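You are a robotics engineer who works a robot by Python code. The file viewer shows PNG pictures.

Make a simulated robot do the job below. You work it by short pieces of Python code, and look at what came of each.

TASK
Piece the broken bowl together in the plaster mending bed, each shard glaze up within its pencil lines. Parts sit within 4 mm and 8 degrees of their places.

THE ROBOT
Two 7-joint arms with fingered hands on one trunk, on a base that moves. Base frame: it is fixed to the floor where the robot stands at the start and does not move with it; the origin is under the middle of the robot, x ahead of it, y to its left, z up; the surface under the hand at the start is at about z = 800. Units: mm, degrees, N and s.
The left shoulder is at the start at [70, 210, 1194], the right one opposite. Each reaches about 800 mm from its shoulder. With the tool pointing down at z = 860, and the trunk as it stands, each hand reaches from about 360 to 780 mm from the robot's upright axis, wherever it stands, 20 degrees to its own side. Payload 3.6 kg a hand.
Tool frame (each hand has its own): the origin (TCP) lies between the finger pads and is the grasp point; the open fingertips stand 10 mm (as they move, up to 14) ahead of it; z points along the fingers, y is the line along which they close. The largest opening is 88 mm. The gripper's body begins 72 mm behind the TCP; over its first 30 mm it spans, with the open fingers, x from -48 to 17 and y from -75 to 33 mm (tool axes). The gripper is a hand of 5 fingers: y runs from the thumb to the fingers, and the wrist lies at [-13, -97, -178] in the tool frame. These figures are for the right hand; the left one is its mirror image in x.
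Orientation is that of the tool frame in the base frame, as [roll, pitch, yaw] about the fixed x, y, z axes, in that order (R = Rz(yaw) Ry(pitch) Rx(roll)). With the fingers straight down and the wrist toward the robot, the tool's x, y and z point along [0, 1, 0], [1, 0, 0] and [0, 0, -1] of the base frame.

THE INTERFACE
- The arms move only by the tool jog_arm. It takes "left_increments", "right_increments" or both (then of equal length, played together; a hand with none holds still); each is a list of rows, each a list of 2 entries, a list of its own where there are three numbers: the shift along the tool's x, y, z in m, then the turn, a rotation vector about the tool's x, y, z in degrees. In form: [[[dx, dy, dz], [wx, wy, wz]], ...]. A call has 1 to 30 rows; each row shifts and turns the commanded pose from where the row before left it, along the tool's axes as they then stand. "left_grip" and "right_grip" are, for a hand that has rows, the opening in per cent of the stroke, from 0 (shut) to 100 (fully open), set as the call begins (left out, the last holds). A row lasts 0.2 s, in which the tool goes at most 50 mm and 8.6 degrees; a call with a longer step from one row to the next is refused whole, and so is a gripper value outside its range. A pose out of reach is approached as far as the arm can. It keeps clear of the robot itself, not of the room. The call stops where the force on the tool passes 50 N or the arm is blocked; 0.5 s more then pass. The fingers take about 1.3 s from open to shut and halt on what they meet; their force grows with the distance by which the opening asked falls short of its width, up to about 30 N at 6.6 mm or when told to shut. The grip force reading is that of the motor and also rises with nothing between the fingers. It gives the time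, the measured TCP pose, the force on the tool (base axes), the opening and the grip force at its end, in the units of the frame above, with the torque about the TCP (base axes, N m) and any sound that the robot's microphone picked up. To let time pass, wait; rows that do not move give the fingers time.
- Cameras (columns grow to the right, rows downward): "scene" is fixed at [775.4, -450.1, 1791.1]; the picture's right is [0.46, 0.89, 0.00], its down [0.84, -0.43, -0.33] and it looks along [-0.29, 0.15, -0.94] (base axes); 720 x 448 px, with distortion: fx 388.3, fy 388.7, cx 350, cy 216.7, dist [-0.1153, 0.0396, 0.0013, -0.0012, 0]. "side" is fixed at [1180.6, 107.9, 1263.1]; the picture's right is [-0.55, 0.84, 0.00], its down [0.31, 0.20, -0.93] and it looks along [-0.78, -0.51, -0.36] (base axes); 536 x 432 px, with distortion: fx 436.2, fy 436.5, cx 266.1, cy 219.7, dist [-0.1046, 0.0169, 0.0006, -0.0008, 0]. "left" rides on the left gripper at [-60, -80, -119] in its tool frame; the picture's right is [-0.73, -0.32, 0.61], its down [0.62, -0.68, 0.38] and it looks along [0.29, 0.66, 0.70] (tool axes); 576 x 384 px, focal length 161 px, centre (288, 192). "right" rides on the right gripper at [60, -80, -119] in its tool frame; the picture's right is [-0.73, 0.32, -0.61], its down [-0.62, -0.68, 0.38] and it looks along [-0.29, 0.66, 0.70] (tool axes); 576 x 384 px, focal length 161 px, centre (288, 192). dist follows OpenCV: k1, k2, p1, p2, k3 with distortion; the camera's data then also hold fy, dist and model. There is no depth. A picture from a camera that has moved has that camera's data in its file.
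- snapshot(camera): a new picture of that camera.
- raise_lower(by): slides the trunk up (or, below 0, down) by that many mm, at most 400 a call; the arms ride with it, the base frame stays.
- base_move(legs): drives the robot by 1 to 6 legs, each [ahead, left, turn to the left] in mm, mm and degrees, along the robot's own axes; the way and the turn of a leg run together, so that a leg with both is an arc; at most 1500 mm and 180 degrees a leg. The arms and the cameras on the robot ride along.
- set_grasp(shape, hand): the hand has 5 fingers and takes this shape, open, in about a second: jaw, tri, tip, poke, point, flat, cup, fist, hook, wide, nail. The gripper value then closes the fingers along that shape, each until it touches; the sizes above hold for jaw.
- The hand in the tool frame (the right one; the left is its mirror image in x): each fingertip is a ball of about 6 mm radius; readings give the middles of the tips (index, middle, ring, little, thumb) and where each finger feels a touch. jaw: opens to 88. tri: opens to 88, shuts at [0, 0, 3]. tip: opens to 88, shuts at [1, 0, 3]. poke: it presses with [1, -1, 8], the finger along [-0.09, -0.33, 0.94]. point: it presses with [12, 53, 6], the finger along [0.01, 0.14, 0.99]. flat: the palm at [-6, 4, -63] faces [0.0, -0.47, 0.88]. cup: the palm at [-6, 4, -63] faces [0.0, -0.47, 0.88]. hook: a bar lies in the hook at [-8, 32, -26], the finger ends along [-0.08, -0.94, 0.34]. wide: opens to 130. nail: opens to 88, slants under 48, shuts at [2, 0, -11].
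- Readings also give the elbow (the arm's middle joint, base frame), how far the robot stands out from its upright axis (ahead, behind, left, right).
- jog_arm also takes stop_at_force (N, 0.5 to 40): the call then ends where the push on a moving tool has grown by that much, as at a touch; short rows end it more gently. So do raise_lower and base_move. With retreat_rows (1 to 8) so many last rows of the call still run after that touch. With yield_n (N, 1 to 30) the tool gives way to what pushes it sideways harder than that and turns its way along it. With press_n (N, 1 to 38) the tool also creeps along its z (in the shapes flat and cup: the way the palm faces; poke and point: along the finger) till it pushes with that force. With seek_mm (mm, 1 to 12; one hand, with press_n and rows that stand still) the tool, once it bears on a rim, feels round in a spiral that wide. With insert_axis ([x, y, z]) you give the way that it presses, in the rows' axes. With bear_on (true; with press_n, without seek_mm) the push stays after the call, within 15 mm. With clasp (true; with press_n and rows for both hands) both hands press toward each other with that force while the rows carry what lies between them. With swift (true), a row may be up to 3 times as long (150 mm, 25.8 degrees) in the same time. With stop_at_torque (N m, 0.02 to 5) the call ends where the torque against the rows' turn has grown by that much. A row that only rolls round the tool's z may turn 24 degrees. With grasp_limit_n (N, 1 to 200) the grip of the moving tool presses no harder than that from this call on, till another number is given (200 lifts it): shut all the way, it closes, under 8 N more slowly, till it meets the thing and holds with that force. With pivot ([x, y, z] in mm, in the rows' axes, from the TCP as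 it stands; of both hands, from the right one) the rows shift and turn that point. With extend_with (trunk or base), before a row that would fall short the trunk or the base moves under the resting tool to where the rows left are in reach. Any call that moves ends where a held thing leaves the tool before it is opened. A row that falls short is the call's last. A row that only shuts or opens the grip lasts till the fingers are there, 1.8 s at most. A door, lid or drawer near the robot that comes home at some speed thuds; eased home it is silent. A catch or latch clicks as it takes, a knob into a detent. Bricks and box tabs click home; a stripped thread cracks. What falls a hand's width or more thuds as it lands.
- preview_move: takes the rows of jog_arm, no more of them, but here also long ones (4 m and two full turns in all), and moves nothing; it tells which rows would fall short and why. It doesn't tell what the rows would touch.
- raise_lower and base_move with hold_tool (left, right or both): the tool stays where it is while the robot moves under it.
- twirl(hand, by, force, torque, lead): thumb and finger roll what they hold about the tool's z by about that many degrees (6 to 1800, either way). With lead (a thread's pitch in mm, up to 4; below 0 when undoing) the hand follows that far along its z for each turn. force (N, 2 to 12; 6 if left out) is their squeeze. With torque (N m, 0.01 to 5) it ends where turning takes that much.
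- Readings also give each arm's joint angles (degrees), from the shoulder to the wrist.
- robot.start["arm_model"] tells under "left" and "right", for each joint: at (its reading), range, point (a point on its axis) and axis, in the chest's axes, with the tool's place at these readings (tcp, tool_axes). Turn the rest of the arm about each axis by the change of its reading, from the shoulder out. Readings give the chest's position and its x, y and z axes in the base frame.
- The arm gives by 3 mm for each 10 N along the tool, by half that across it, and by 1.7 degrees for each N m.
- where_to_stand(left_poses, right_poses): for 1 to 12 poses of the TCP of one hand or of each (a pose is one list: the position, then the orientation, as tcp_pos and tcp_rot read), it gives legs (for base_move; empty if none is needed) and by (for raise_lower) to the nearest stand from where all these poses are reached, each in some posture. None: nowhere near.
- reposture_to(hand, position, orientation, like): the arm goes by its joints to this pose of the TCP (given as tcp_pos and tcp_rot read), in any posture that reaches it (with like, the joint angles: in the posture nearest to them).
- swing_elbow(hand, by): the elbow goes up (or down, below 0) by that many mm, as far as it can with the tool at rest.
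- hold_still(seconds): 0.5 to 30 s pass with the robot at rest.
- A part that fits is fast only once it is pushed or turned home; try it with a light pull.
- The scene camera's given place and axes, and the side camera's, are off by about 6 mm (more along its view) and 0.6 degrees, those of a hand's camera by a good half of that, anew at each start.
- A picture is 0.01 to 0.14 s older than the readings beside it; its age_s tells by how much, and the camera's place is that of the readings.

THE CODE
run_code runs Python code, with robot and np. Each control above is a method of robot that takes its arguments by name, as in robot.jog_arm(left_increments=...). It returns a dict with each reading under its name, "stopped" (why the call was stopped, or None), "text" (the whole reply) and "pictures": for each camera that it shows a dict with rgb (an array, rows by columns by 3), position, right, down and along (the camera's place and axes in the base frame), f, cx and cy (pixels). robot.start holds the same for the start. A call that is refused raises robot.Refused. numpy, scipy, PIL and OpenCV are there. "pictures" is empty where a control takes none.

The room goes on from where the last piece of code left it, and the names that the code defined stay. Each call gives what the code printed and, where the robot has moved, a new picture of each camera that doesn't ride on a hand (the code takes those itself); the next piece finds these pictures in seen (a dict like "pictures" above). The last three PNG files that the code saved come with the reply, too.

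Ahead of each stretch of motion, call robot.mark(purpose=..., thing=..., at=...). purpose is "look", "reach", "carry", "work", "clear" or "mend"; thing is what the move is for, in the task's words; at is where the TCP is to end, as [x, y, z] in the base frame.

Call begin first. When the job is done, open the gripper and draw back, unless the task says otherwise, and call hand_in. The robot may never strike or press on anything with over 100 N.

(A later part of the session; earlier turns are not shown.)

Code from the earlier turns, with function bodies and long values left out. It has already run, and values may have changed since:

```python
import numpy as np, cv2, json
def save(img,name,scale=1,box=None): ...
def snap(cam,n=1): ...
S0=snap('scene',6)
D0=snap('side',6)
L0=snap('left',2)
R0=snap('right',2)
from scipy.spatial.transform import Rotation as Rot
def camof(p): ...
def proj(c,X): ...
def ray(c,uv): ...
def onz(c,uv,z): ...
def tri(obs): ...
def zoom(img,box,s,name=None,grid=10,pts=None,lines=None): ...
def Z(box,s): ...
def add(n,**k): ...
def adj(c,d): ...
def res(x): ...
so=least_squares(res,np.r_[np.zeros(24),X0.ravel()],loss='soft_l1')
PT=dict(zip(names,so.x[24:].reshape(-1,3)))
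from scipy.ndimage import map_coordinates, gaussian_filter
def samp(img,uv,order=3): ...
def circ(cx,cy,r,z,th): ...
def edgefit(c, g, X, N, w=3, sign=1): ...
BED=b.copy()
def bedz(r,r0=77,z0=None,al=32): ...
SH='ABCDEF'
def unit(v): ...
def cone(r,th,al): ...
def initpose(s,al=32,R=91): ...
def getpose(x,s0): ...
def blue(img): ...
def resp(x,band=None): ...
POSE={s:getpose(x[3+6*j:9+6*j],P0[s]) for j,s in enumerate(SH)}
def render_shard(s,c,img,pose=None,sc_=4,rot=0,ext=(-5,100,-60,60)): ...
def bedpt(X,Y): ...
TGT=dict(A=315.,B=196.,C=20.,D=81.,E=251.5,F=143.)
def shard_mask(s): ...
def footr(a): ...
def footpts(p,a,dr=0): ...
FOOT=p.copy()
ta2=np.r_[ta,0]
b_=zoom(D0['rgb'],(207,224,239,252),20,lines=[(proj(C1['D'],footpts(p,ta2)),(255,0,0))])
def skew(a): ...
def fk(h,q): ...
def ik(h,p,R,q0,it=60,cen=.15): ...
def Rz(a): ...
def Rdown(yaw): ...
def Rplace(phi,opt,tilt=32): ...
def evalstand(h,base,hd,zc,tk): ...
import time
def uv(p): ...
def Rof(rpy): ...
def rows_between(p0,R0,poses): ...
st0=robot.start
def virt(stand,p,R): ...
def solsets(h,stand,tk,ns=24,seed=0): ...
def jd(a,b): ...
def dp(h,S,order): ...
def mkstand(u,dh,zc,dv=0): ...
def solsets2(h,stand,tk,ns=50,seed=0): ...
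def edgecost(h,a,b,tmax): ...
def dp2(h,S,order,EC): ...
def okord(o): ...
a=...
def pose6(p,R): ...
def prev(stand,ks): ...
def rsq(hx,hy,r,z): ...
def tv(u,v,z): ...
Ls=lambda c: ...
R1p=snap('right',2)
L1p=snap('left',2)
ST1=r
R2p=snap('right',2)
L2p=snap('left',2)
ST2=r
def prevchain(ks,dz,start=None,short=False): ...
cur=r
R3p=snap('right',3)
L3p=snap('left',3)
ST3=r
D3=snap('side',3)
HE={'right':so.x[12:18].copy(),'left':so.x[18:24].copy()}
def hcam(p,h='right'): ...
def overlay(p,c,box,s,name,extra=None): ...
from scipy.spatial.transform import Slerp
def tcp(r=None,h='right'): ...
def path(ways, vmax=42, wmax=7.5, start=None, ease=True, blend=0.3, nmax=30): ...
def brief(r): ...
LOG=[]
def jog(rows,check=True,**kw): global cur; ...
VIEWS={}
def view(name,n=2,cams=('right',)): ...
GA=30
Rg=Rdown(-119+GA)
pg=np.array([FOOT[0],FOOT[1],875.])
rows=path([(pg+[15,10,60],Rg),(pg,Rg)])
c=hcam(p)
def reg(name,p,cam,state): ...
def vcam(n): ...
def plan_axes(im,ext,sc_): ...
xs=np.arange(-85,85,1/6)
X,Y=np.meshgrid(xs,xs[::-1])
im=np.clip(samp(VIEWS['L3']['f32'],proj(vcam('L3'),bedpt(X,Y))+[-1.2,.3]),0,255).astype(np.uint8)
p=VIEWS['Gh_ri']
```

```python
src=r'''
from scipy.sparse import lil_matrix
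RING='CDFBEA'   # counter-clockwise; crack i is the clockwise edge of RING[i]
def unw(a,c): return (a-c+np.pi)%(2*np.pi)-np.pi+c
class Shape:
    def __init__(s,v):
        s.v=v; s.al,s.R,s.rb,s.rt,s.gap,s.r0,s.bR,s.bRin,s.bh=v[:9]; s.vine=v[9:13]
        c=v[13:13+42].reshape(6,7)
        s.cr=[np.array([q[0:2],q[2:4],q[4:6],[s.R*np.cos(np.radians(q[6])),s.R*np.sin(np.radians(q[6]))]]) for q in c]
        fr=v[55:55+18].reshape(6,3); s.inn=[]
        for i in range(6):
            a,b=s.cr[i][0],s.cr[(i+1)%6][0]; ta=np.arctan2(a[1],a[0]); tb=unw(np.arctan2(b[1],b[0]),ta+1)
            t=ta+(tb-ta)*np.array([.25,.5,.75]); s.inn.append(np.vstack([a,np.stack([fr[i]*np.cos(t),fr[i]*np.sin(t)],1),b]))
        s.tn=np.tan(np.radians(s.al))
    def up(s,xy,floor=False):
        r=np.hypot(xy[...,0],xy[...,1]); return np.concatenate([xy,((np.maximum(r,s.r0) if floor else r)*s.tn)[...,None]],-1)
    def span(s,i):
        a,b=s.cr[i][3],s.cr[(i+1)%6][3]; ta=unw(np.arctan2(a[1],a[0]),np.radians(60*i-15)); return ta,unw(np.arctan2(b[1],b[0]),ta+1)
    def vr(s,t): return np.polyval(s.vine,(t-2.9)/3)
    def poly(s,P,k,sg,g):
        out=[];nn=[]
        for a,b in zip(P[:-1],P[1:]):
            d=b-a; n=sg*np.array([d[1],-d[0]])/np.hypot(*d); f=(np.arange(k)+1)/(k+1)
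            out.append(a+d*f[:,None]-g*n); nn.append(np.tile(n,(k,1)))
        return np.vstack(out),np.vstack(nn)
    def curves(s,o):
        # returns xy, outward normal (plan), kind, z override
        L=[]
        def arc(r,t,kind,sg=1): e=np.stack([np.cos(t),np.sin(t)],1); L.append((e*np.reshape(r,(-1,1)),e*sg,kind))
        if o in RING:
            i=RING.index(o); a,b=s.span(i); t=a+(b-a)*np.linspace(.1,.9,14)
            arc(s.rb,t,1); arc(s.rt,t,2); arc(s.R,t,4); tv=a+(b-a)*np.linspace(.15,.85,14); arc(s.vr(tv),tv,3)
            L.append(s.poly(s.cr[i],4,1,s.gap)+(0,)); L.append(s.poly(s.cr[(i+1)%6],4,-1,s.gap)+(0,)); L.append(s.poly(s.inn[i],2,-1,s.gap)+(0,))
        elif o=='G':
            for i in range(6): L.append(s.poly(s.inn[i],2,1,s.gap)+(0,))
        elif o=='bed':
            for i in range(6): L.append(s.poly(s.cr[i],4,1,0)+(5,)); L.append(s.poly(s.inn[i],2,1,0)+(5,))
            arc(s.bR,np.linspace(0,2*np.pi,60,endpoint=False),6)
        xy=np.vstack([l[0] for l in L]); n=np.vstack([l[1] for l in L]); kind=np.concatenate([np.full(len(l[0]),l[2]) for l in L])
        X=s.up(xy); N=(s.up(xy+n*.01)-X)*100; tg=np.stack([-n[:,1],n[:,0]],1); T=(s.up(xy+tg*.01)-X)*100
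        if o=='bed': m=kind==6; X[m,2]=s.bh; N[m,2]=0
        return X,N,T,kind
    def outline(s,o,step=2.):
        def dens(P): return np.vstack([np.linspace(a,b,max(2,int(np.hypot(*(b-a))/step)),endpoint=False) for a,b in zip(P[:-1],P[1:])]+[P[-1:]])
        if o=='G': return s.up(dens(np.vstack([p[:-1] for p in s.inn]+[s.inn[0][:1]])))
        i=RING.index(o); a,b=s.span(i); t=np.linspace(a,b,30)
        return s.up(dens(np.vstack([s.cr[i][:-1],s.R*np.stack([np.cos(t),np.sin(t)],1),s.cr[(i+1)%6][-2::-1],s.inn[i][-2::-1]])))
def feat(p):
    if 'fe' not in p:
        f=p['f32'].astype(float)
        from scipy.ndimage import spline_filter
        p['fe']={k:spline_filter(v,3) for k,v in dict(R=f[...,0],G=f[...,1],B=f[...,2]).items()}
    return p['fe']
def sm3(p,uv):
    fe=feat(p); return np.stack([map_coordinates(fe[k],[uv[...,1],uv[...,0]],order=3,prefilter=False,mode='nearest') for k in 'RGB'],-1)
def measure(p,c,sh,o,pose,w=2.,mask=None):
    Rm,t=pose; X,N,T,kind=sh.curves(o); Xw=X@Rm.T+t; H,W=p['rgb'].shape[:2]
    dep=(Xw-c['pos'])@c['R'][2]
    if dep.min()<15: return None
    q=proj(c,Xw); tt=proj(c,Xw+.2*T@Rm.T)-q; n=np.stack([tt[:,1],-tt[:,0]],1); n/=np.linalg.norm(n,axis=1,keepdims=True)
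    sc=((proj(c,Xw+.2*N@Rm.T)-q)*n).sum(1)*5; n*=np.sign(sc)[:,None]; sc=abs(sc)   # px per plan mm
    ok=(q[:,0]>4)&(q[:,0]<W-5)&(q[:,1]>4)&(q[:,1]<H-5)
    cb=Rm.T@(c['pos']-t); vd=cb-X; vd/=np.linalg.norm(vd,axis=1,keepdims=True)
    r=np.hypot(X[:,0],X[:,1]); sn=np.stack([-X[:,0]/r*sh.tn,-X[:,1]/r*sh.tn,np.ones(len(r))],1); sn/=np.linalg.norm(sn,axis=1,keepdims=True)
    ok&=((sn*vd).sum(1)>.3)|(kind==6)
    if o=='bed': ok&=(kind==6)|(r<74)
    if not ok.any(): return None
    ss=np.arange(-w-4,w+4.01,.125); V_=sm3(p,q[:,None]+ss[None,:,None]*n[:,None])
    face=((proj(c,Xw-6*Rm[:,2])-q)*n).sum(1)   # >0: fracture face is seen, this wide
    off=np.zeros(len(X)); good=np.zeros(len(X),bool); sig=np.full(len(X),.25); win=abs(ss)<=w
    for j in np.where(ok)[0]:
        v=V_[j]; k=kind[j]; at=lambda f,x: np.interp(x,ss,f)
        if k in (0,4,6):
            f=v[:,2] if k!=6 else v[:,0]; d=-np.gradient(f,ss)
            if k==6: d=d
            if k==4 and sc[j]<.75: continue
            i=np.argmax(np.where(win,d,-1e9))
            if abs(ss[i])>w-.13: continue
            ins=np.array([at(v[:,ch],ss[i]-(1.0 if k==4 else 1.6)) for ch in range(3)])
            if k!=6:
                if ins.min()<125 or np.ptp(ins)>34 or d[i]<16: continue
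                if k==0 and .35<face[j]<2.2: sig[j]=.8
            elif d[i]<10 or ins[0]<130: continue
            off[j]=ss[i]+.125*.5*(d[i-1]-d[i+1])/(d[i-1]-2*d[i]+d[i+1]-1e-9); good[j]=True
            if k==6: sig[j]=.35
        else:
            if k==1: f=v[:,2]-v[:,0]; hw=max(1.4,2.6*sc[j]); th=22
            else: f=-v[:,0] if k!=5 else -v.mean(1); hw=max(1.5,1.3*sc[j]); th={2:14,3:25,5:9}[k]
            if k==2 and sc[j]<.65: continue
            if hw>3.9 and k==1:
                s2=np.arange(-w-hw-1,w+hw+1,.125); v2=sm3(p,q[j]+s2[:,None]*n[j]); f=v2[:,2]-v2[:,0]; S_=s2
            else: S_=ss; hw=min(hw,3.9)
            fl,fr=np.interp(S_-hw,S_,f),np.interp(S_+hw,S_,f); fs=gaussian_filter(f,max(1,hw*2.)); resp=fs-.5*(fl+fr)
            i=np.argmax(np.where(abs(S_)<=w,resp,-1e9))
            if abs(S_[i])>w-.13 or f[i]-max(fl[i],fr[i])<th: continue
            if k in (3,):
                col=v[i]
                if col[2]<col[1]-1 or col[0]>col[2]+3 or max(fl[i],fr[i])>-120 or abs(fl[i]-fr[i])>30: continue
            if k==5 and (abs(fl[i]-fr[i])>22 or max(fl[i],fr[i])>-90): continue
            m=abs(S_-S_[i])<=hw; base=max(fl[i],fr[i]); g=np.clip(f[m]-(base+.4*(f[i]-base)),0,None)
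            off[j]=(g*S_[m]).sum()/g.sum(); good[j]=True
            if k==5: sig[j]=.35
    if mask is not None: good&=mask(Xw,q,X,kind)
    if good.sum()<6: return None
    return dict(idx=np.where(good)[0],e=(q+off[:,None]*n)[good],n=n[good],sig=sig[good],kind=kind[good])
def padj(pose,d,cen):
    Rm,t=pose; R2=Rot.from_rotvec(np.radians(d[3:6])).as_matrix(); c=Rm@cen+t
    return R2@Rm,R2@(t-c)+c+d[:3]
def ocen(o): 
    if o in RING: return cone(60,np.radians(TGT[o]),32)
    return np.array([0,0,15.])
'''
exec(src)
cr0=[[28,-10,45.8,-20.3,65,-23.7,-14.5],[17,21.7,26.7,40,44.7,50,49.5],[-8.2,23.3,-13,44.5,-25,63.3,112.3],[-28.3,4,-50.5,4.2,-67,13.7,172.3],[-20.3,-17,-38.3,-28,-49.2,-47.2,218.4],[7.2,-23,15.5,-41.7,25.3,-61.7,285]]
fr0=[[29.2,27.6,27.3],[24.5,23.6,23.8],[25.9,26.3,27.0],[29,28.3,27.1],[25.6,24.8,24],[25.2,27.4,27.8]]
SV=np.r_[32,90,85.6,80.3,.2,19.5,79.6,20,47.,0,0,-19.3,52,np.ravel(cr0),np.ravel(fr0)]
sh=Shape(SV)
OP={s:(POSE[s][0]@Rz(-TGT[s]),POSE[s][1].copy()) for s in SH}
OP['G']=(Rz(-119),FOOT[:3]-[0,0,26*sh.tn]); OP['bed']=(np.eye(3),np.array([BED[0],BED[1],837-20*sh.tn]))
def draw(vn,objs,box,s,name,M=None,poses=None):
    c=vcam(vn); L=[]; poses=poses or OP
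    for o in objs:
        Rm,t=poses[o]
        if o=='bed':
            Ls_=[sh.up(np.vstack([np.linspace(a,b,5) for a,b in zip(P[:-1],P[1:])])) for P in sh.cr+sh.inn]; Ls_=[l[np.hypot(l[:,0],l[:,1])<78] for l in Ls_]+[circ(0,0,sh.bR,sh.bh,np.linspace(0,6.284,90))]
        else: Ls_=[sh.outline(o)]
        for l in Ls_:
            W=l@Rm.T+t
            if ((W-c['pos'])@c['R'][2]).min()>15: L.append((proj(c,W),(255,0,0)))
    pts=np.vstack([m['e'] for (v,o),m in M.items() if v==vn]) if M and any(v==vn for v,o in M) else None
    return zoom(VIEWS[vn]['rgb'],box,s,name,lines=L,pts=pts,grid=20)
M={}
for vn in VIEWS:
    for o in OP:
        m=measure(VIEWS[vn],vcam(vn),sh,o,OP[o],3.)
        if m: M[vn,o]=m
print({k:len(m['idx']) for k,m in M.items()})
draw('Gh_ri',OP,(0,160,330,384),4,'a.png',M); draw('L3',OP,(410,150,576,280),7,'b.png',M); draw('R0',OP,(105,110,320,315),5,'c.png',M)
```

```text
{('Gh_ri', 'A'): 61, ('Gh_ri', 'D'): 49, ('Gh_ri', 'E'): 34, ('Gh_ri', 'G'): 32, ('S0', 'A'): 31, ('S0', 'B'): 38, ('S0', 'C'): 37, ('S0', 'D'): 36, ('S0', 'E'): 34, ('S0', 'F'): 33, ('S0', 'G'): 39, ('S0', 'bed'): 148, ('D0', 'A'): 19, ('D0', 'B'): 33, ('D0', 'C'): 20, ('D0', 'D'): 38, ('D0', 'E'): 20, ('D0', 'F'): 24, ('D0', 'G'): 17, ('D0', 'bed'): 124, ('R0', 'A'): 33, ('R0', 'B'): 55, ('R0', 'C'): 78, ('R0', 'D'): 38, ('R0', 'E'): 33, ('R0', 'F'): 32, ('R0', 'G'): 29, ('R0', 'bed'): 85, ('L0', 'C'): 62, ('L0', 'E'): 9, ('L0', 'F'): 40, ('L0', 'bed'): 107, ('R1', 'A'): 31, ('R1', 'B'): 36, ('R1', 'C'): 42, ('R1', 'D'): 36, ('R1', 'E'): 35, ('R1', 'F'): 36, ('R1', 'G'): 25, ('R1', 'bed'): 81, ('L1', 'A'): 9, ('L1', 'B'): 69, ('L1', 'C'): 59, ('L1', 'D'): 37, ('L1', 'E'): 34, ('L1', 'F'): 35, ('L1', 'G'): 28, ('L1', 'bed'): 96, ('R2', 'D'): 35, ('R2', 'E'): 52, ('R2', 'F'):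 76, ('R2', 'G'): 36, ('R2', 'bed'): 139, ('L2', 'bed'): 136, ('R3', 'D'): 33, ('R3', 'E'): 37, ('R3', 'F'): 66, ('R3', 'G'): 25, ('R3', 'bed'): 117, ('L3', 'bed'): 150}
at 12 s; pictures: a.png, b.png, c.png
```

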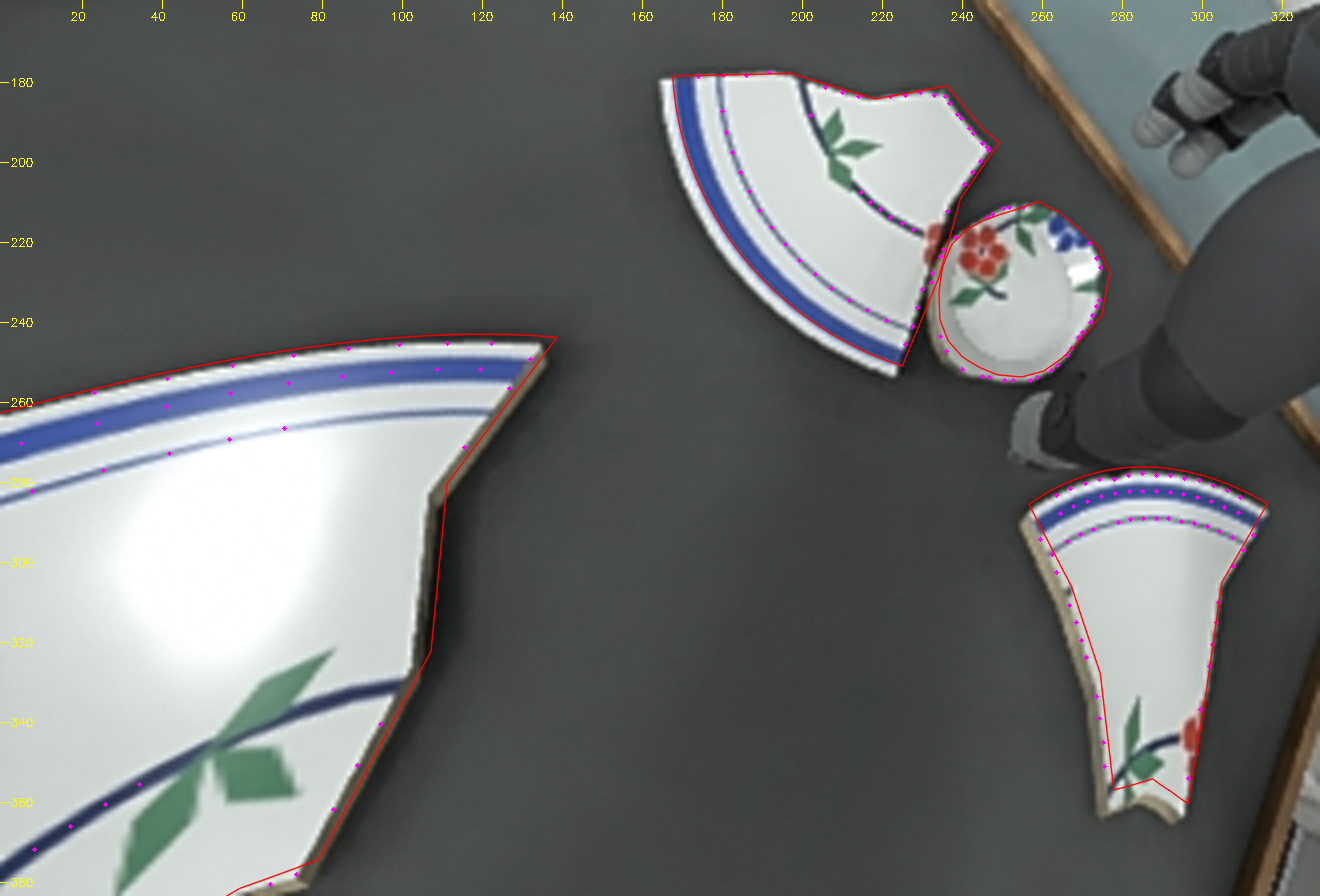

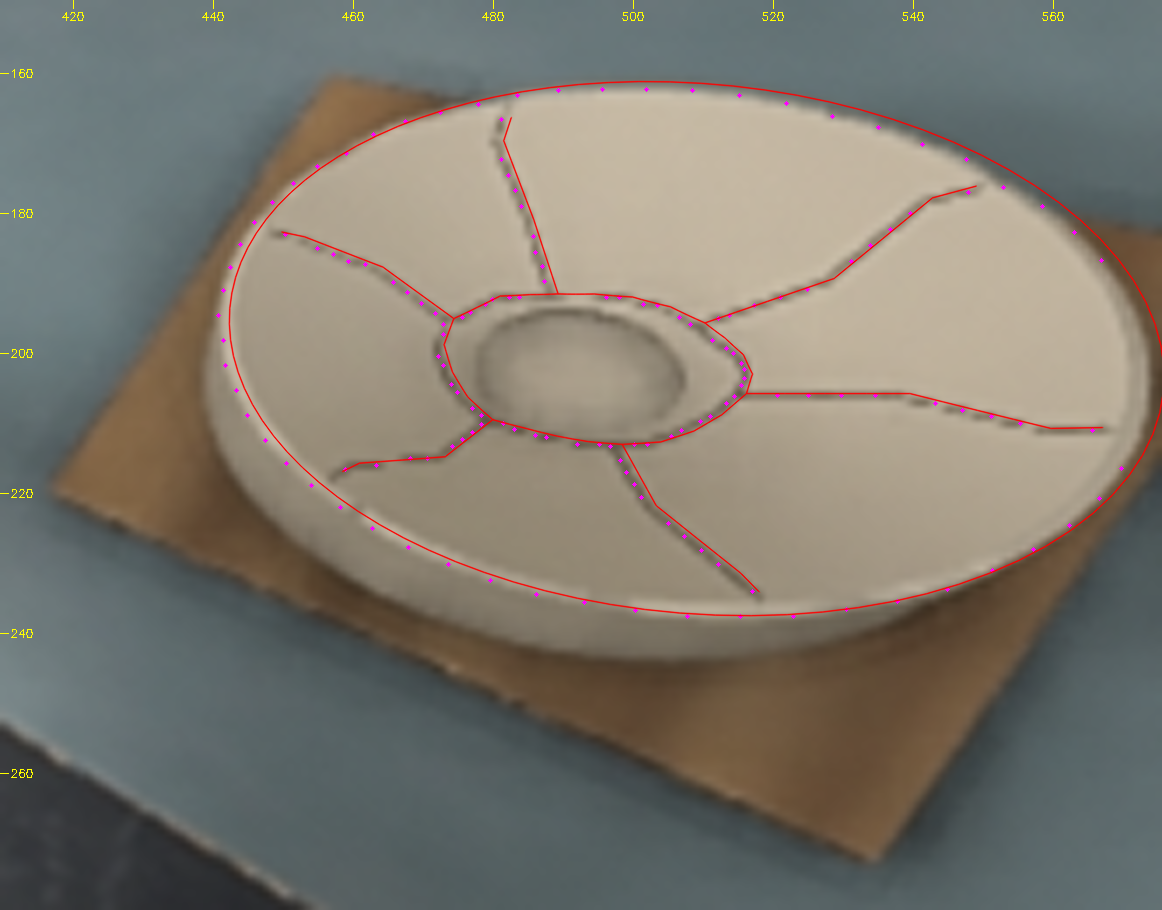

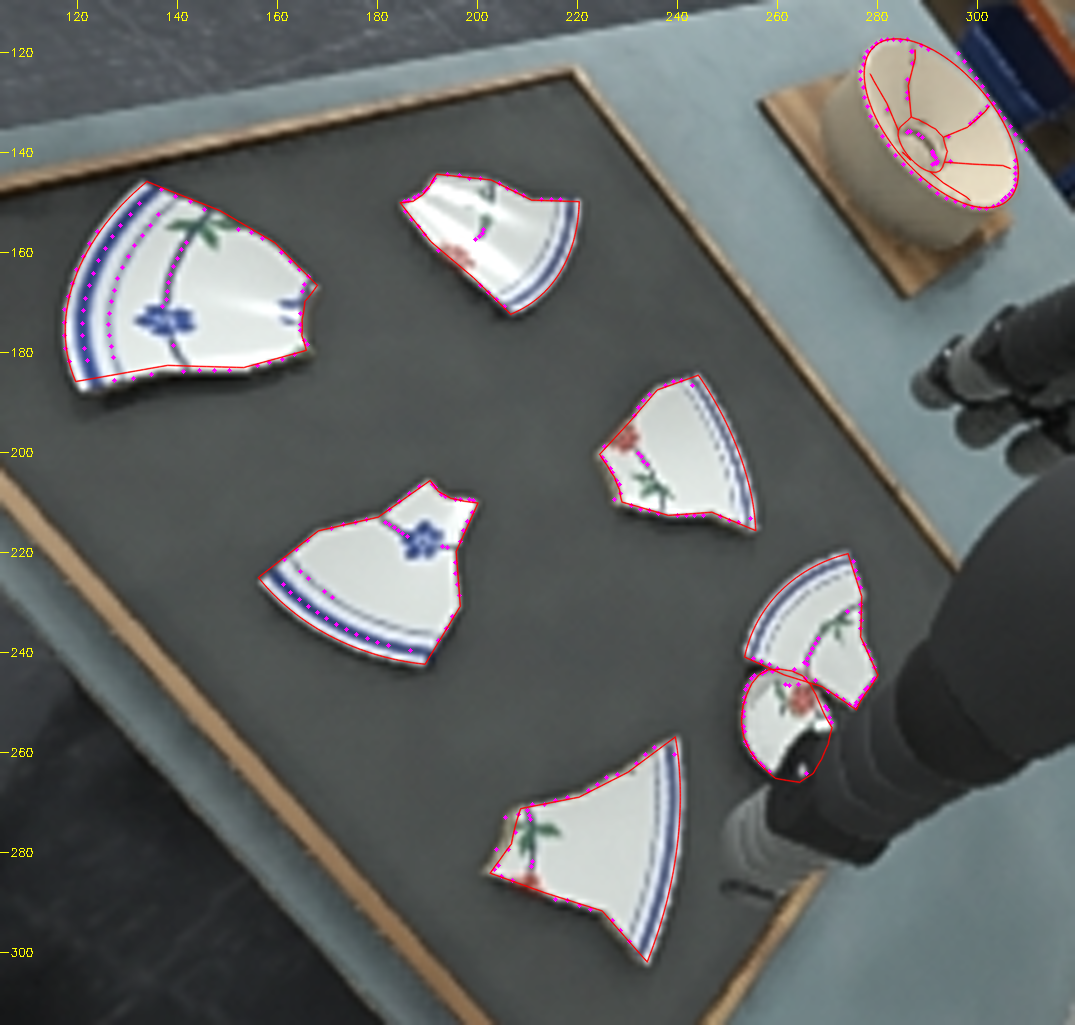

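```python
src2=r'''
HSIG={'scene':[4,4,7,.4,.4,.4],'side':[4,4,7,.4,.4,.4],'right':[2.5,2.5,3,.25,.25,.25],'left':[2.5,2.5,3,.25,.25,.25]}
DSIG=np.array([.8,.8,.8,.08,.08,.08])
def base_of(inst): return inst.split('@')[0]
def runba(M,free_shape=True,free_he=True,insts=None,fviews=None,iters=3,verbose=True,extra=None):
    global SV,sh
    keysM=list(M)
    insts=insts if insts is not None else sorted(set(o for v,o in keysM))
    fviews=fviews if fviews is not None else sorted(set(v for v,o in keysM if VIEWS[v]['cam'] in ('right','left')))
    cams=list(HE) if free_he else []
    blocks=[('he',c,6) for c in cams]+[('v',v,6) for v in fviews]+[('o',o,3 if o=='bed' else 6) for o in insts]+([('s',0,len(SV))] if free_shape else [])
    off={}; n=0
    for b in blocks: off[b[:2]]=n; n+=b[2]
    for it in range(iters):
        cur_={o:sh.curves(o)[0] for o in set(base_of(o) for v,o in keysM)}
        if free_shape:
            dX={o:[] for o in cur_}
            for j in range(len(SV)):
                v2=SV.copy(); v2[j]+=.01; s2=Shape(v2)
                for o in cur_: dX[o].append((s2.curves(o)[0]-cur_[o])/.01)
            dX={o:np.array(a) for o,a in dX.items()}
        Hh=np.zeros((n,n)); g=np.zeros(n); st_={}
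        for (v,o) in keysM:
            m=M[v,o]; p=VIEWS[v]; c0=camof(p); d0=HE[p['cam']]+p.get('d',np.zeros(6)); c=adj(c0,d0); Rm,t=OP[o]; ob=base_of(o)
            X=cur_[ob][m['idx']]; Xw=X@Rm.T+t
            f=lambda c,Xw: ((proj(c,Xw)-m['e'])*m['n']).sum(1)/m['sig']
            r0=f(c,Xw); J=np.zeros((len(r0),n))
            Jc=np.stack([(f(adj(c0,d0+np.eye(6)[k]*.01),Xw)-r0)/.01 for k in range(6)],1)
            if ('he',p['cam']) in off: J[:,off['he',p['cam']]:][:,:6]=Jc
            if ('v',v) in off: J[:,off['v',v]:][:,:6]=Jc
            Jx=np.stack([(f(c,Xw+np.eye(3)[k]*.01)-r0)/.01 for k in range(3)],1)
            if ('o',o) in off:
                J[:,off['o',o]:][:,:3]=Jx
                if o!='bed': J[:,off['o',o]+3:][:,:3]=np.cross(Xw-(Rm@ocen(ob)+t),Jx)*np.pi/180
            if free_shape: J[:,off['s',0]:]=np.einsum('pik,ik->ip',dX[ob][:,m['idx']],Jx@Rm)
            w=1/(1+(r0/1.5)**2)*m.get('w',1.); Hh+=J.T@(J*w[:,None]); g+=J.T@(w*r0); st_[v,o]=r0*m['sig']
        for b in blocks:
            o_=off[b[:2]]; sl=slice(o_,o_+b[2])
            if b[0]=='he': val,sg=HE[b[1]],np.array(HSIG[b[1]])
            elif b[0]=='v': val,sg=VIEWS[b[1]].get('d',np.zeros(6)),DSIG
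            elif b[0]=='s': val,sg=SV-SV0,np.full(len(SV),3.)
            else: val,sg=np.zeros(b[2]),np.full(b[2],5.)
            Hh[sl,sl]+=np.diag(1/sg**2); g[sl]+=val/sg**2
            if b[0]=='o' and base_of(b[1])=='G' and b[1] in LEVEL:
                ax=OP[b[1]][0][:,2]; e=np.degrees(np.array([-ax[1],ax[0]])); Hh[o_+3,o_+3]+=25; Hh[o_+4,o_+4]+=25; g[o_+3:o_+5]+=25*e
        dx=-np.linalg.solve(Hh,g)
        for b in blocks:
            d=dx[off[b[:2]]:][:b[2]]
            if b[0]=='he': HE[b[1]]=HE[b[1]]+d
            elif b[0]=='v': VIEWS[b[1]]['d']=VIEWS[b[1]].get('d',np.zeros(6))+d
            elif b[0]=='o': OP[b[1]]=padj(OP[b[1]],np.r_[d,np.zeros(6-len(d))],ocen(base_of(b[1])))
            else: SV=SV+d; sh=Shape(SV)
    if verbose: print('n',sum(map(len,st_.values())),'mad px',np.round(1.48*np.median(abs(np.concatenate(list(st_.values())))),3))
    C_=np.sqrt(np.diag(np.linalg.inv(Hh)))
    return {b[:2]:C_[off[b[:2]]:][:b[2]] for b in blocks},st_
def remeasure(pairs,w,M=None):
    M={} if M is None else M
    for v,o in pairs:
        m=measure(VIEWS[v],vcam(v),sh,base_of(o),OP[o],w,MASK.get((v,o)))
        if m and len(m['idx'])>=10: M[v,o]=m
        else: M.pop((v,o),None)
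    return M
'''
exec(src2); SV0=SV.copy(); LEVEL={'G'}; MASK={}
pairs=[(v,o) for v in VIEWS for o in OP if (v,o) in M and not (o=='bed' and v in('R0','R1','L1')) and (v,o) not in [('R1','G'),('R0','G')]]
t0=time.time()
for w,fs in [(3,False),(3,False),(2.5,True),(1.5,True),(1.2,True)]:
    M=remeasure(pairs,w); cov,st_=runba(M,free_shape=fs)
print(time.time()-t0)
print(SV[:13]); print(SV[13:55].reshape(6,7)); print(SV[55:].reshape(6,3))
for c in HE: print(c,HE[c],cov['he',c])
for v in VIEWS: 
    if 'd' in VIEWS[v]: print(v,VIEWS[v]['d'])
print('bed',OP['bed'][1],cov['o','bed'])
Rm,t=OP['G']; print('G',Rm@[0,0,26*sh.tn]+t,Rot.from_matrix(Rm).as_euler('xyz',degrees=True),cov['o','G'])
for s in SH:
    Rm,t=OP[s]; print(s,(cone(np.array([28,58,90]),np.radians(TGT[s]),sh.al)@Rm.T+t).ravel(),cov['o',s])
draw('Gh_ri',SH+'G',(0,160,330,384),4,'a.png',M); draw('L3',['bed'],(410,150,576,280),7,'b.png',M); draw('R2',list('DEFG')+['bed'],(100,130,330,384),4,'c.png',M)
```

```text
n 2725 mad px 0.345
n 2809 mad px 0.329
n 2830 mad px 0.162
n 2808 mad px 0.157
n 2798 mad px 0.156
13.045681238174438
[ 30.97  89.83  85.72  79.38  -0.34  19.5   79.8   20.    44.64  -0.29  -0.98 -18.44  50.47]
[[ 26.78  -9.32  44.54 -19.79  64.94 -23.7  -15.32]
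 [ 15.87  20.95  25.93  39.27  45.1   51.57  51.05]
 [ -8.18  23.91 -13.17  44.4  -24.05  62.54 114.04]
 [-28.62   4.23 -49.16   3.61 -67.33  13.3  173.6 ]
 [-20.63 -16.61 -38.66 -27.43 -49.63 -46.79 217.84]
 [  7.04 -22.94  15.34 -43.19  25.1  -62.6  284.52]]
[[28.72 27.4  27.19]
 [24.76 23.4  23.9 ]
 [25.77 26.14 27.27]
 [29.58 29.07 26.65]
 [25.79 24.78 24.11]
 [25.34 26.76 26.69]]
right [ 3.8  -3.24 -1.01  0.2  -0.09 -0.02] [0.99 0.86 1.06 0.07 0.08 0.07]
left [ 0.94  2.09  3.79 -0.11 -0.26  0.11] [1.18 1.01 1.21 0.08 0.09 0.08]
scene [ 1.53  7.31  2.27  0.24  0.75 -0.14] [1.82 2.05 1.64 0.11 0.1  0.08]
side [ 1.42 -1.1   0.32  0.12 -0.25  0.15] [1.47 1.48 1.48 0.06 0.08 0.07]
Gh_ri [ 0.31  0.08  0.73 -0.05 -0.06 -0.05]
R0 [-0.15  0.1  -0.19  0.11  0.01 -0.02]
L0 [ 0.26 -0.17  0.33  0.04  0.06  0.02]
R1 [-0.12 -0.14 -0.67  0.03  0.06 -0.03]
L1 [ 0.31 -0.4   1.02 -0.07 -0.03 -0.08]
R2 [ 0.45 -0.69  0.18 -0.01 -0.07  0.04]
L2 [-0.71  0.64 -0.58  0.01 -0.01  0.03]
R3 [-0.1   0.31 -0.11 -0.05  0.05  0.07]
L3 [ 0.23  0.14 -0.51 -0.   -0.05  0.04]
bed [ 845.86 -409.07  826.25] [0.86 0.85 1.31]
G [ 398.06 -523.83  823.48] [  -0.04    0.07 -109.51] [0.69 0.71 1.33 0.19 0.19 0.73]
A [ 298.66 -437.31  813.48  312.92 -469.26  813.49  328.13 -503.34  813.49] [0.71 0.72 1.33 0.33 0.36 0.16]
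B [ 401.77 -324.74  813.47  366.86 -327.06  813.46  329.62 -329.54  813.45] [0.69 0.69 1.29 0.4  0.35 0.19]
C [ 430.53 -225.7   813.35  410.25 -197.19  813.    388.63 -166.77  812.64] [0.72 0.72 1.29 0.41 0.42 0.17]
D [ 442.21 -558.82  813.32  453.59 -525.73  813.29  465.73 -490.44  813.26] [0.7  0.74 1.31 0.3  0.36 0.21]
E [ 462.12 -381.37  813.55  489.64 -402.98  813.39  518.99 -426.02  813.22] [0.69 0.69 1.29 0.33 0.37 0.16]
F [ 527.01 -215.04  813.17  534.97 -249.1   812.25  543.45 -285.43  811.27] [0.75 0.76 1.28 0.41 0.35 0.16]
at 12 s; pictures: a.png, b.png, c.png
```

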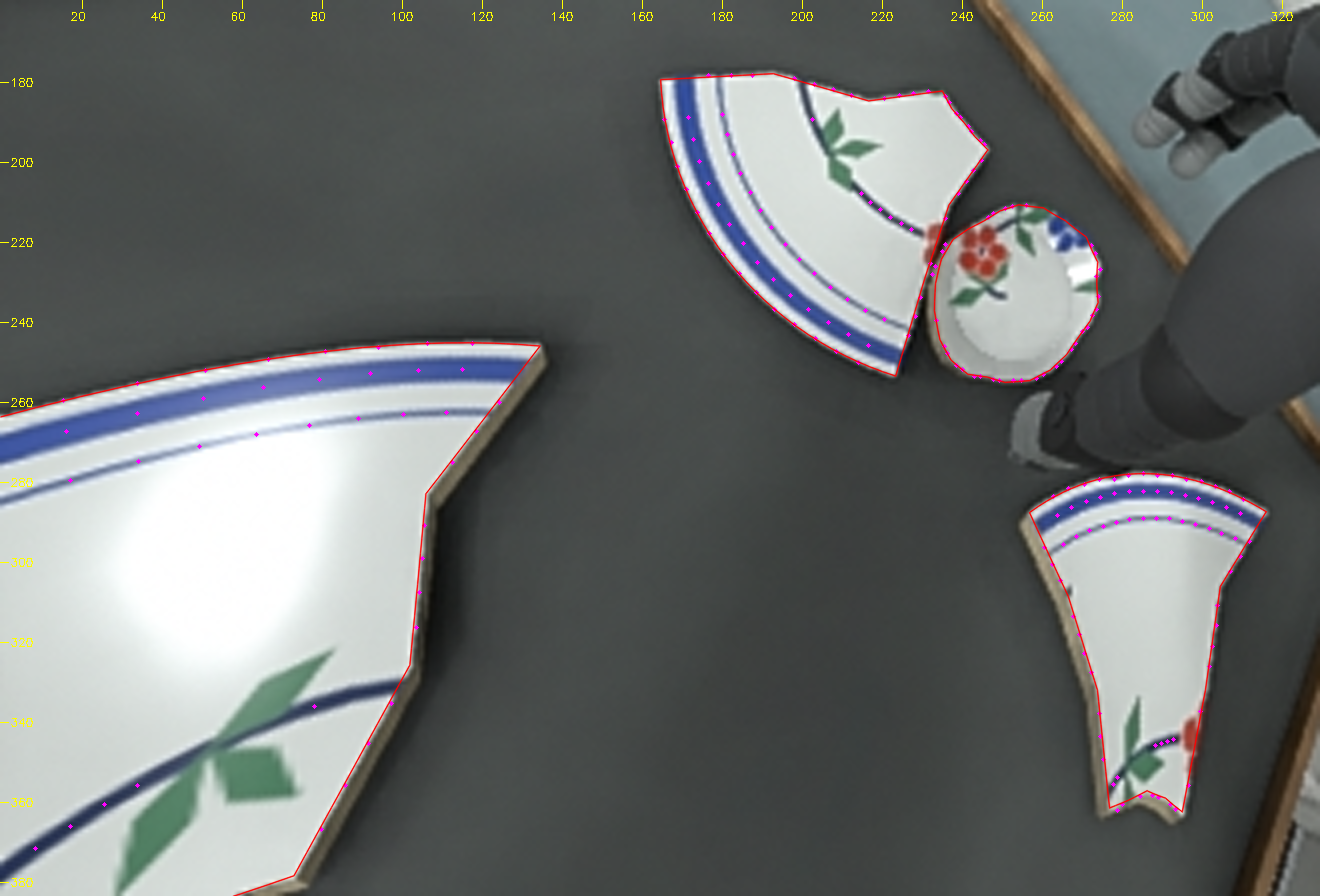

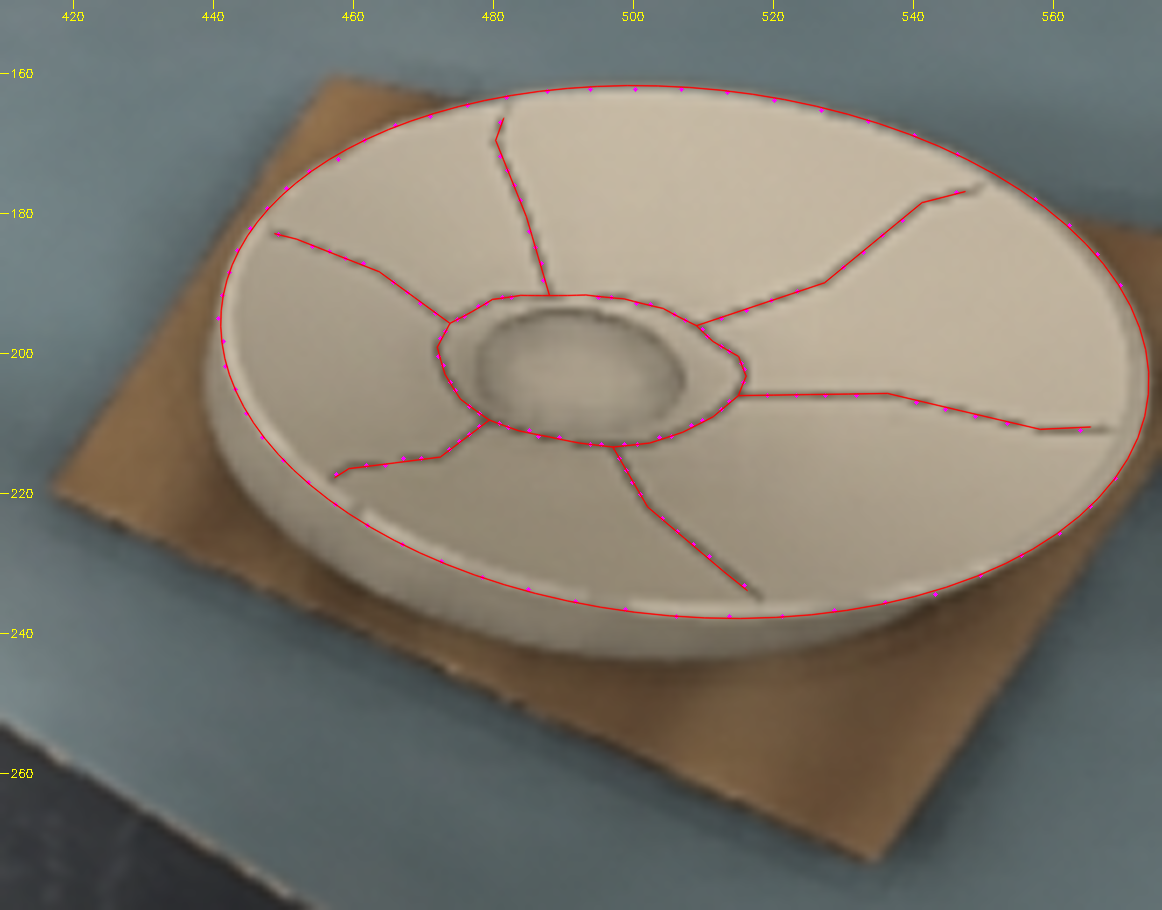

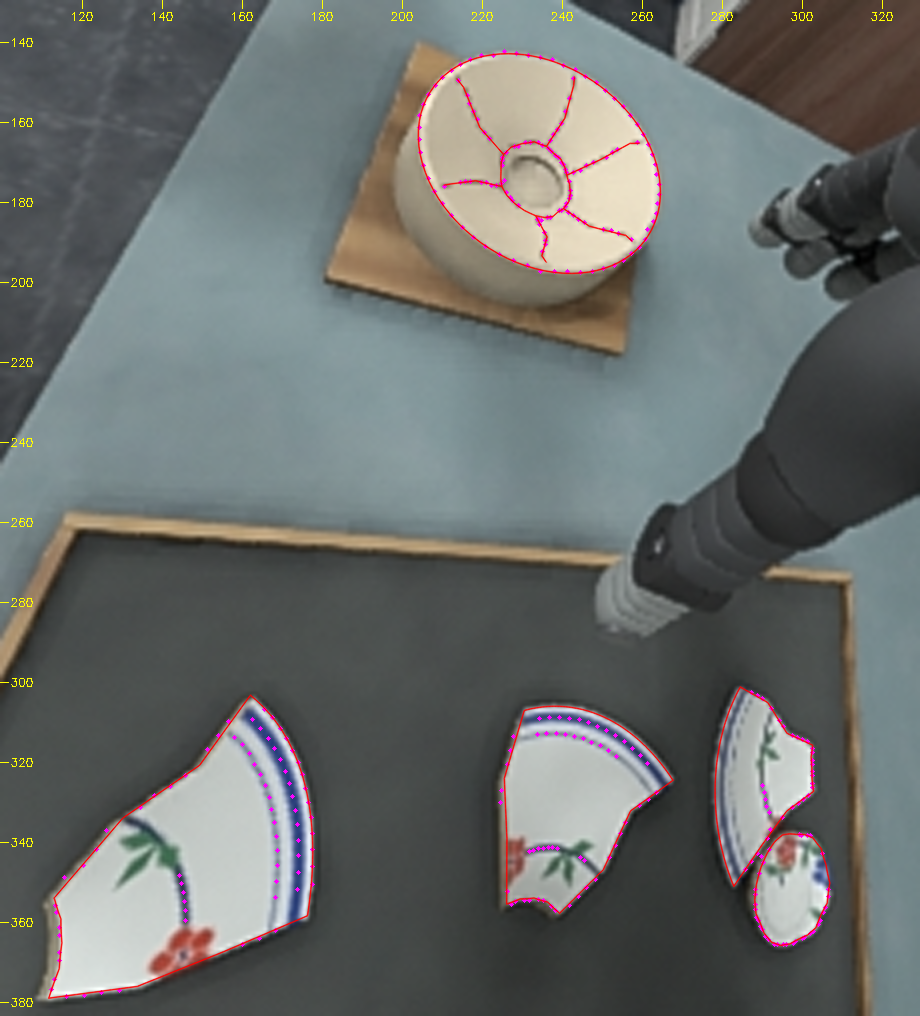

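```python
from matplotlib.path import Path as MPath
def assemble(src,ext=45,sc_=10):
    xs=np.arange(-ext,ext,1/sc_); X,Y=np.meshgrid(xs,xs[::-1]); xy=np.stack([X,Y],-1); out=np.zeros(X.shape+(3,),np.uint8)
    for o,v in src.items():
        ob=base_of(o); m=np.zeros(X.shape,np.uint8); ol=sh.outline(ob)[:,:2]
        cv2.fillPoly(m,[np.round(np.stack([(ol[:,0]+ext)*sc_,(ext-ol[:,1])*sc_-1],1)).astype(np.int32)],1); m=m>0
        Rm,t=OP[o]; out[m]=np.clip(samp(VIEWS[v]['f32'],proj(vcam(v),sh.up(xy[m],ob=='G')@Rm.T+t)),0,255)
    return out
save(assemble({'G':'Gh_ri','C':'L0','A':'Gh_ri','D':'Gh_ri','F':'R2','B':'L1','E':'R2'}),'a.png')
def facelines(vn,o,hs):
    c=vcam(vn); Rm,t=OP[o]; ol=sh.outline(base_of(o))
    return [(proj(c,(ol-[0,0,h])@Rm.T+t),col) for h,col in hs]
hs=[(0,(255,0,0)),(4,(0,255,0)),(7,(0,255,255))]
a=zoom(VIEWS['Gh_ri']['rgb'],(60,240,150,384),7,lines=facelines('Gh_ri','E',hs)); b_=zoom(VIEWS['Gh_ri']['rgb'],(240,240,330,384),7,lines=facelines('Gh_ri','A',hs))
save(np.hstack([a,b_]),'b.png')
a=zoom(VIEWS['D0']['rgb'],(265,275,325,312),14,lines=facelines('D0','F',hs)); b_=zoom(VIEWS['R2']['rgb'],(100,347,160,384),14,lines=facelines('R2','F',hs))
save(np.vstack([a,b_]),'c.png')
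```

```text
Traceback (most recent call last):
  File "code32", line 2, in <module>
    from matplotlib.path import Path as MPath
ModuleNotFoundError: No module named 'matplotlib'
at 12 s; pictures: none, as the robot has not moved
```

```python
def assemble(src,ext=45,sc_=10):
    xs=np.arange(-ext,ext,1/sc_); X,Y=np.meshgrid(xs,xs[::-1]); xy=np.stack([X,Y],-1); out=np.zeros(X.shape+(3,),np.uint8)
    for o,v in src.items():
        ob=base_of(o); m=np.zeros(X.shape,np.uint8); ol=sh.outline(ob)[:,:2]
        cv2.fillPoly(m,[np.round(np.stack([(ol[:,0]+ext)*sc_,(ext-ol[:,1])*sc_-1],1)).astype(np.int32)],1); m=m>0
        Rm,t=OP[o]; out[m]=np.clip(samp(VIEWS[v]['f32'],proj(vcam(v),sh.up(xy[m],ob=='G')@Rm.T+t)),0,255)
    return out
save(assemble({'G':'Gh_ri','C':'L0','A':'Gh_ri','D':'Gh_ri','F':'R2','B':'L1','E':'R2'}),'a.png')
def facelines(vn,o,hs):
    c=vcam(vn); Rm,t=OP[o]; ol=sh.outline(base_of(o))
    return [(proj(c,(ol-[0,0,h])@Rm.T+t),col) for h,col in hs]
hs=[(0,(255,0,0)),(4,(0,255,0)),(7,(0,255,255))]
a=zoom(VIEWS['Gh_ri']['rgb'],(60,240,150,384),7,lines=facelines('Gh_ri','E',hs)); b_=zoom(VIEWS['Gh_ri']['rgb'],(240,240,330,384),7,lines=facelines('Gh_ri','A',hs))
save(np.hstack([a,b_]),'b.png')
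a=zoom(VIEWS['D0']['rgb'],(265,275,325,312),14,lines=facelines('D0','F',hs)); b_=zoom(VIEWS['R2']['rgb'],(100,347,160,384),14,lines=facelines('R2','F',hs))
save(np.vstack([a,b_]),'c.png')
```

```text
at 12 s; pictures: a.png, b.png, c.png
```

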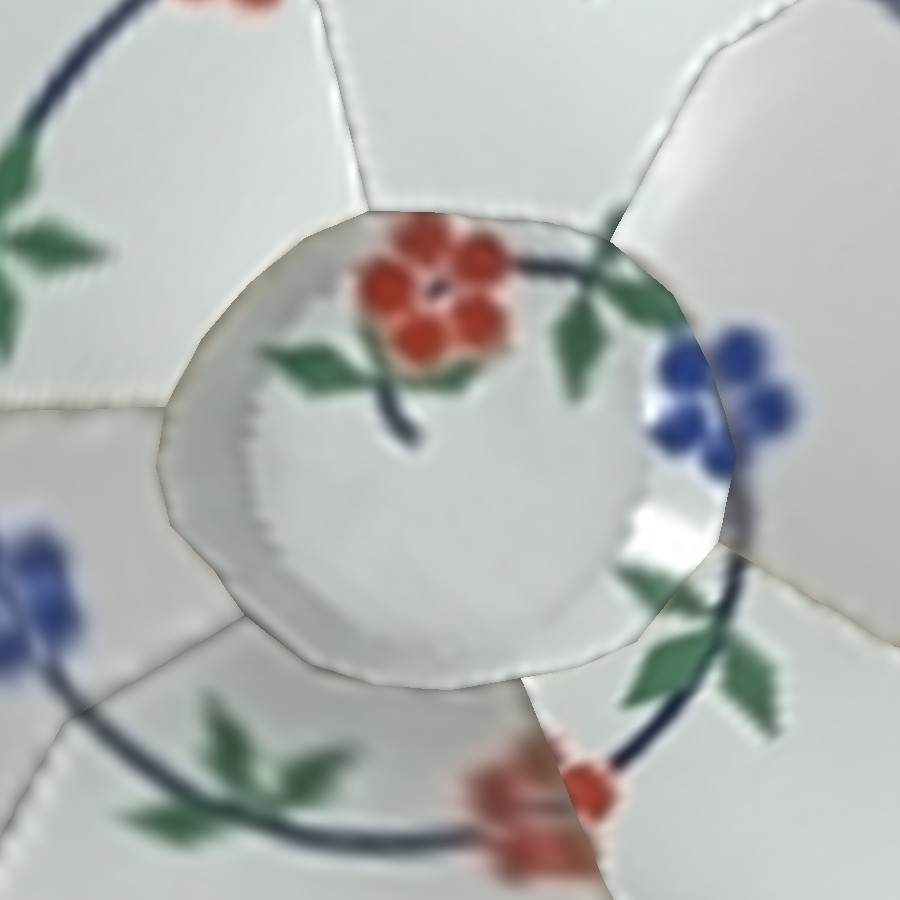

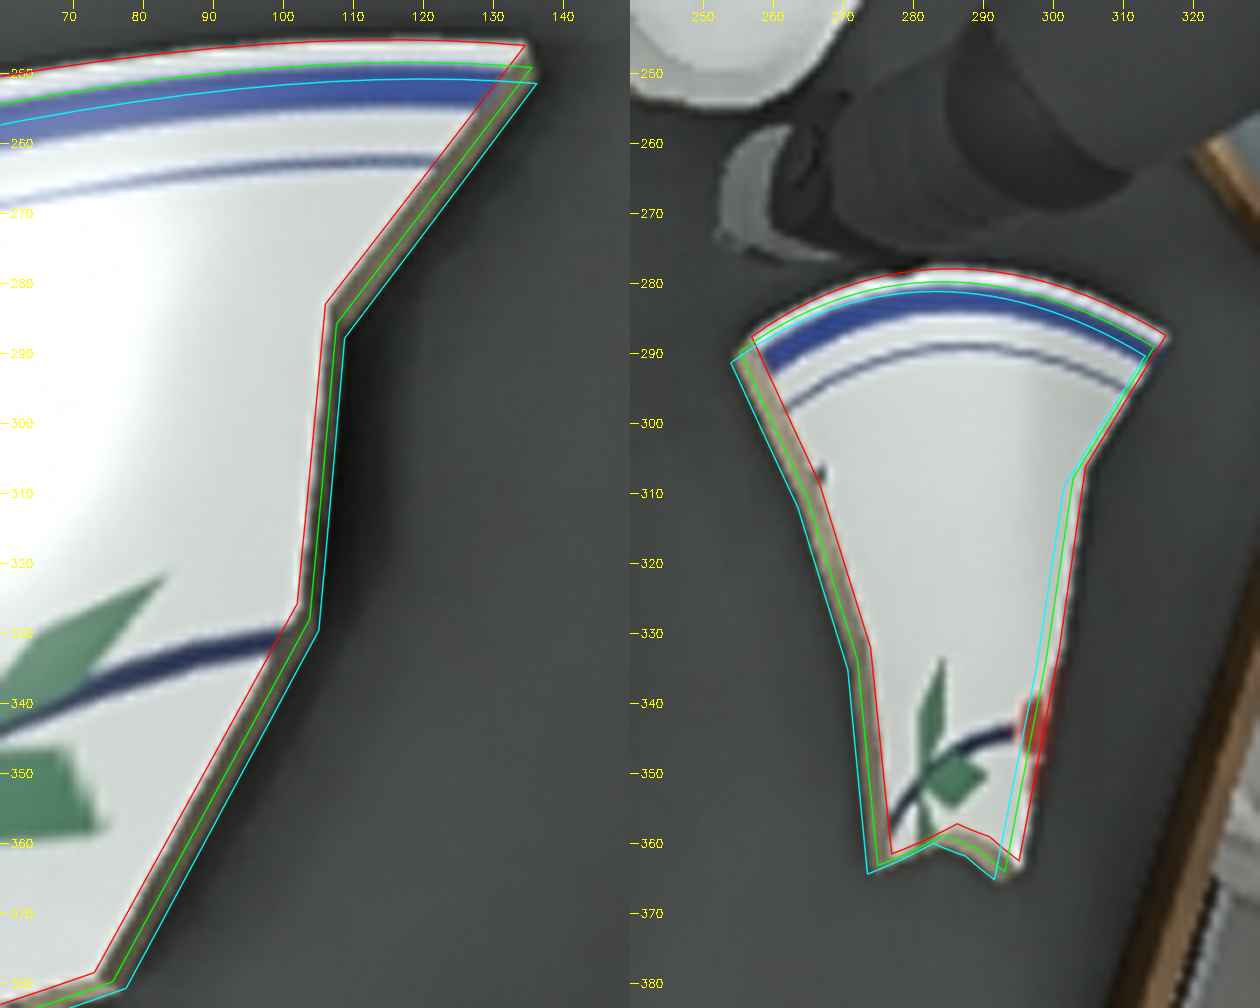

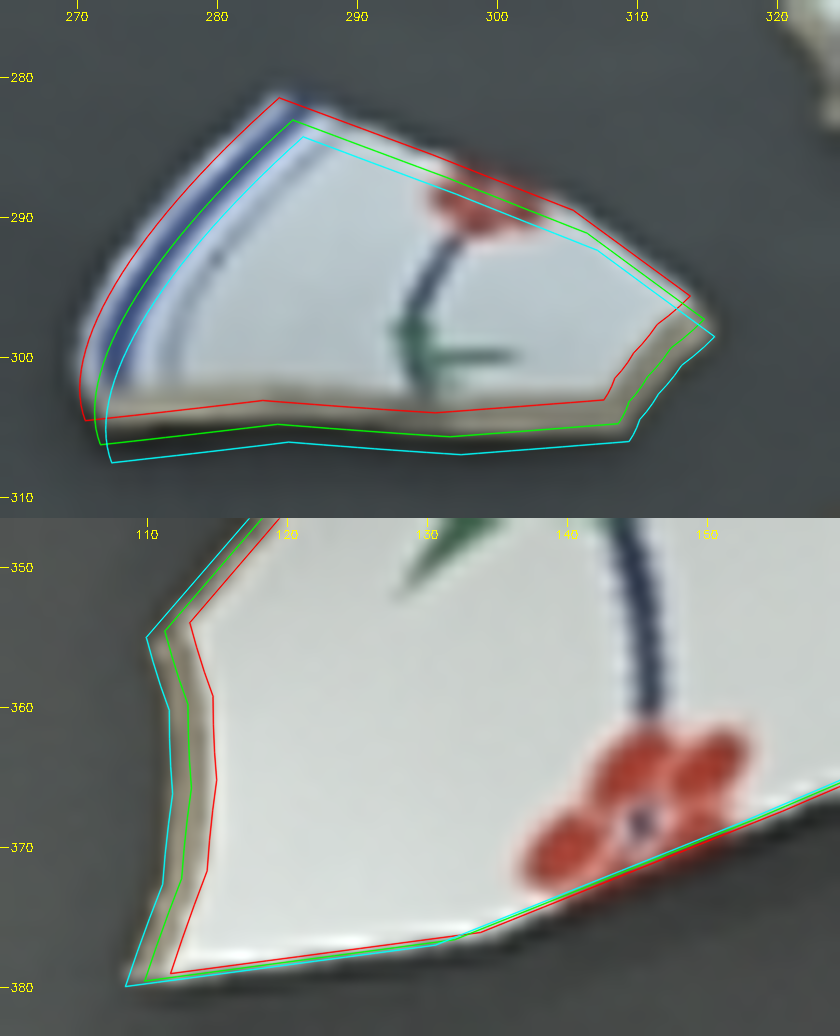

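```python
def vtcp(vn):
    # TCP pose as corrected by vision
    p=VIEWS[vn]; pp,Rr=tcp(p['state'],p['cam']); c0=adj(camof(p),HE[p['cam']]); c1=vcam(vn)
    dR=c1['R'].T@c0['R']; return c1['pos']+dR@(pp-c0['pos']),dR@Rr
def balls(c,pose,tips,r=6):
    L=[]
    for tp in tips:
        X=pose[1]@np.array(tp)+pose[0]; d=unit(X-c['pos']); a=unit(np.cross(d,[.1,.2,1])); b=np.cross(d,a); t=np.linspace(0,6.29,30)[:,None]
        L.append((proj(c,X+r*(a*np.cos(t)+b*np.sin(t))),(255,255,0)))
    return L
def tips3(st): return [st['right_fingertips'][i] for i in (0,1,4)]
ims=[]
for vn in ['Gh_ri','R3']:
    ims.append(zoom(VIEWS[vn]['rgb'],(240,170,320,295),8,lines=balls(vcam(vn),vtcp(vn),tips3(VIEWS[vn]['state']))))
save(np.hstack(ims),'a.png')
view('Gh',3,('side','scene'))
a=zoom(VIEWS['Gh_si']['rgb'],(195,185,255,235),12,lines=balls(vcam('Gh_si'),vtcp('Gh_ri'),tips3(cur)))
reg('D3',D3,'side',ST3)
b_=zoom(D3['rgb'],(165,75,255,125),12,lines=balls(vcam('D3'),vtcp('R3'),tips3(ST3)))
save(np.hstack([a,b_]),'b.png')
print(vtcp('Gh_ri'),tcp())
```

```text
(array([ 395.22, -521.19,  875.26]), array([[ 1.  ,  0.01,  0.  ],
       [ 0.01, -1.  , -0.  ],
       [ 0.  ,  0.  , -1.  ]])) (array([ 395.7, -520.5,  875.5]), array([[ 1.  ,  0.01,  0.  ],
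       [ 0.01, -1.  , -0.  ],
       [ 0.  ,  0.  , -1.  ]]))
at 12 s; pictures: a.png, b.png
```

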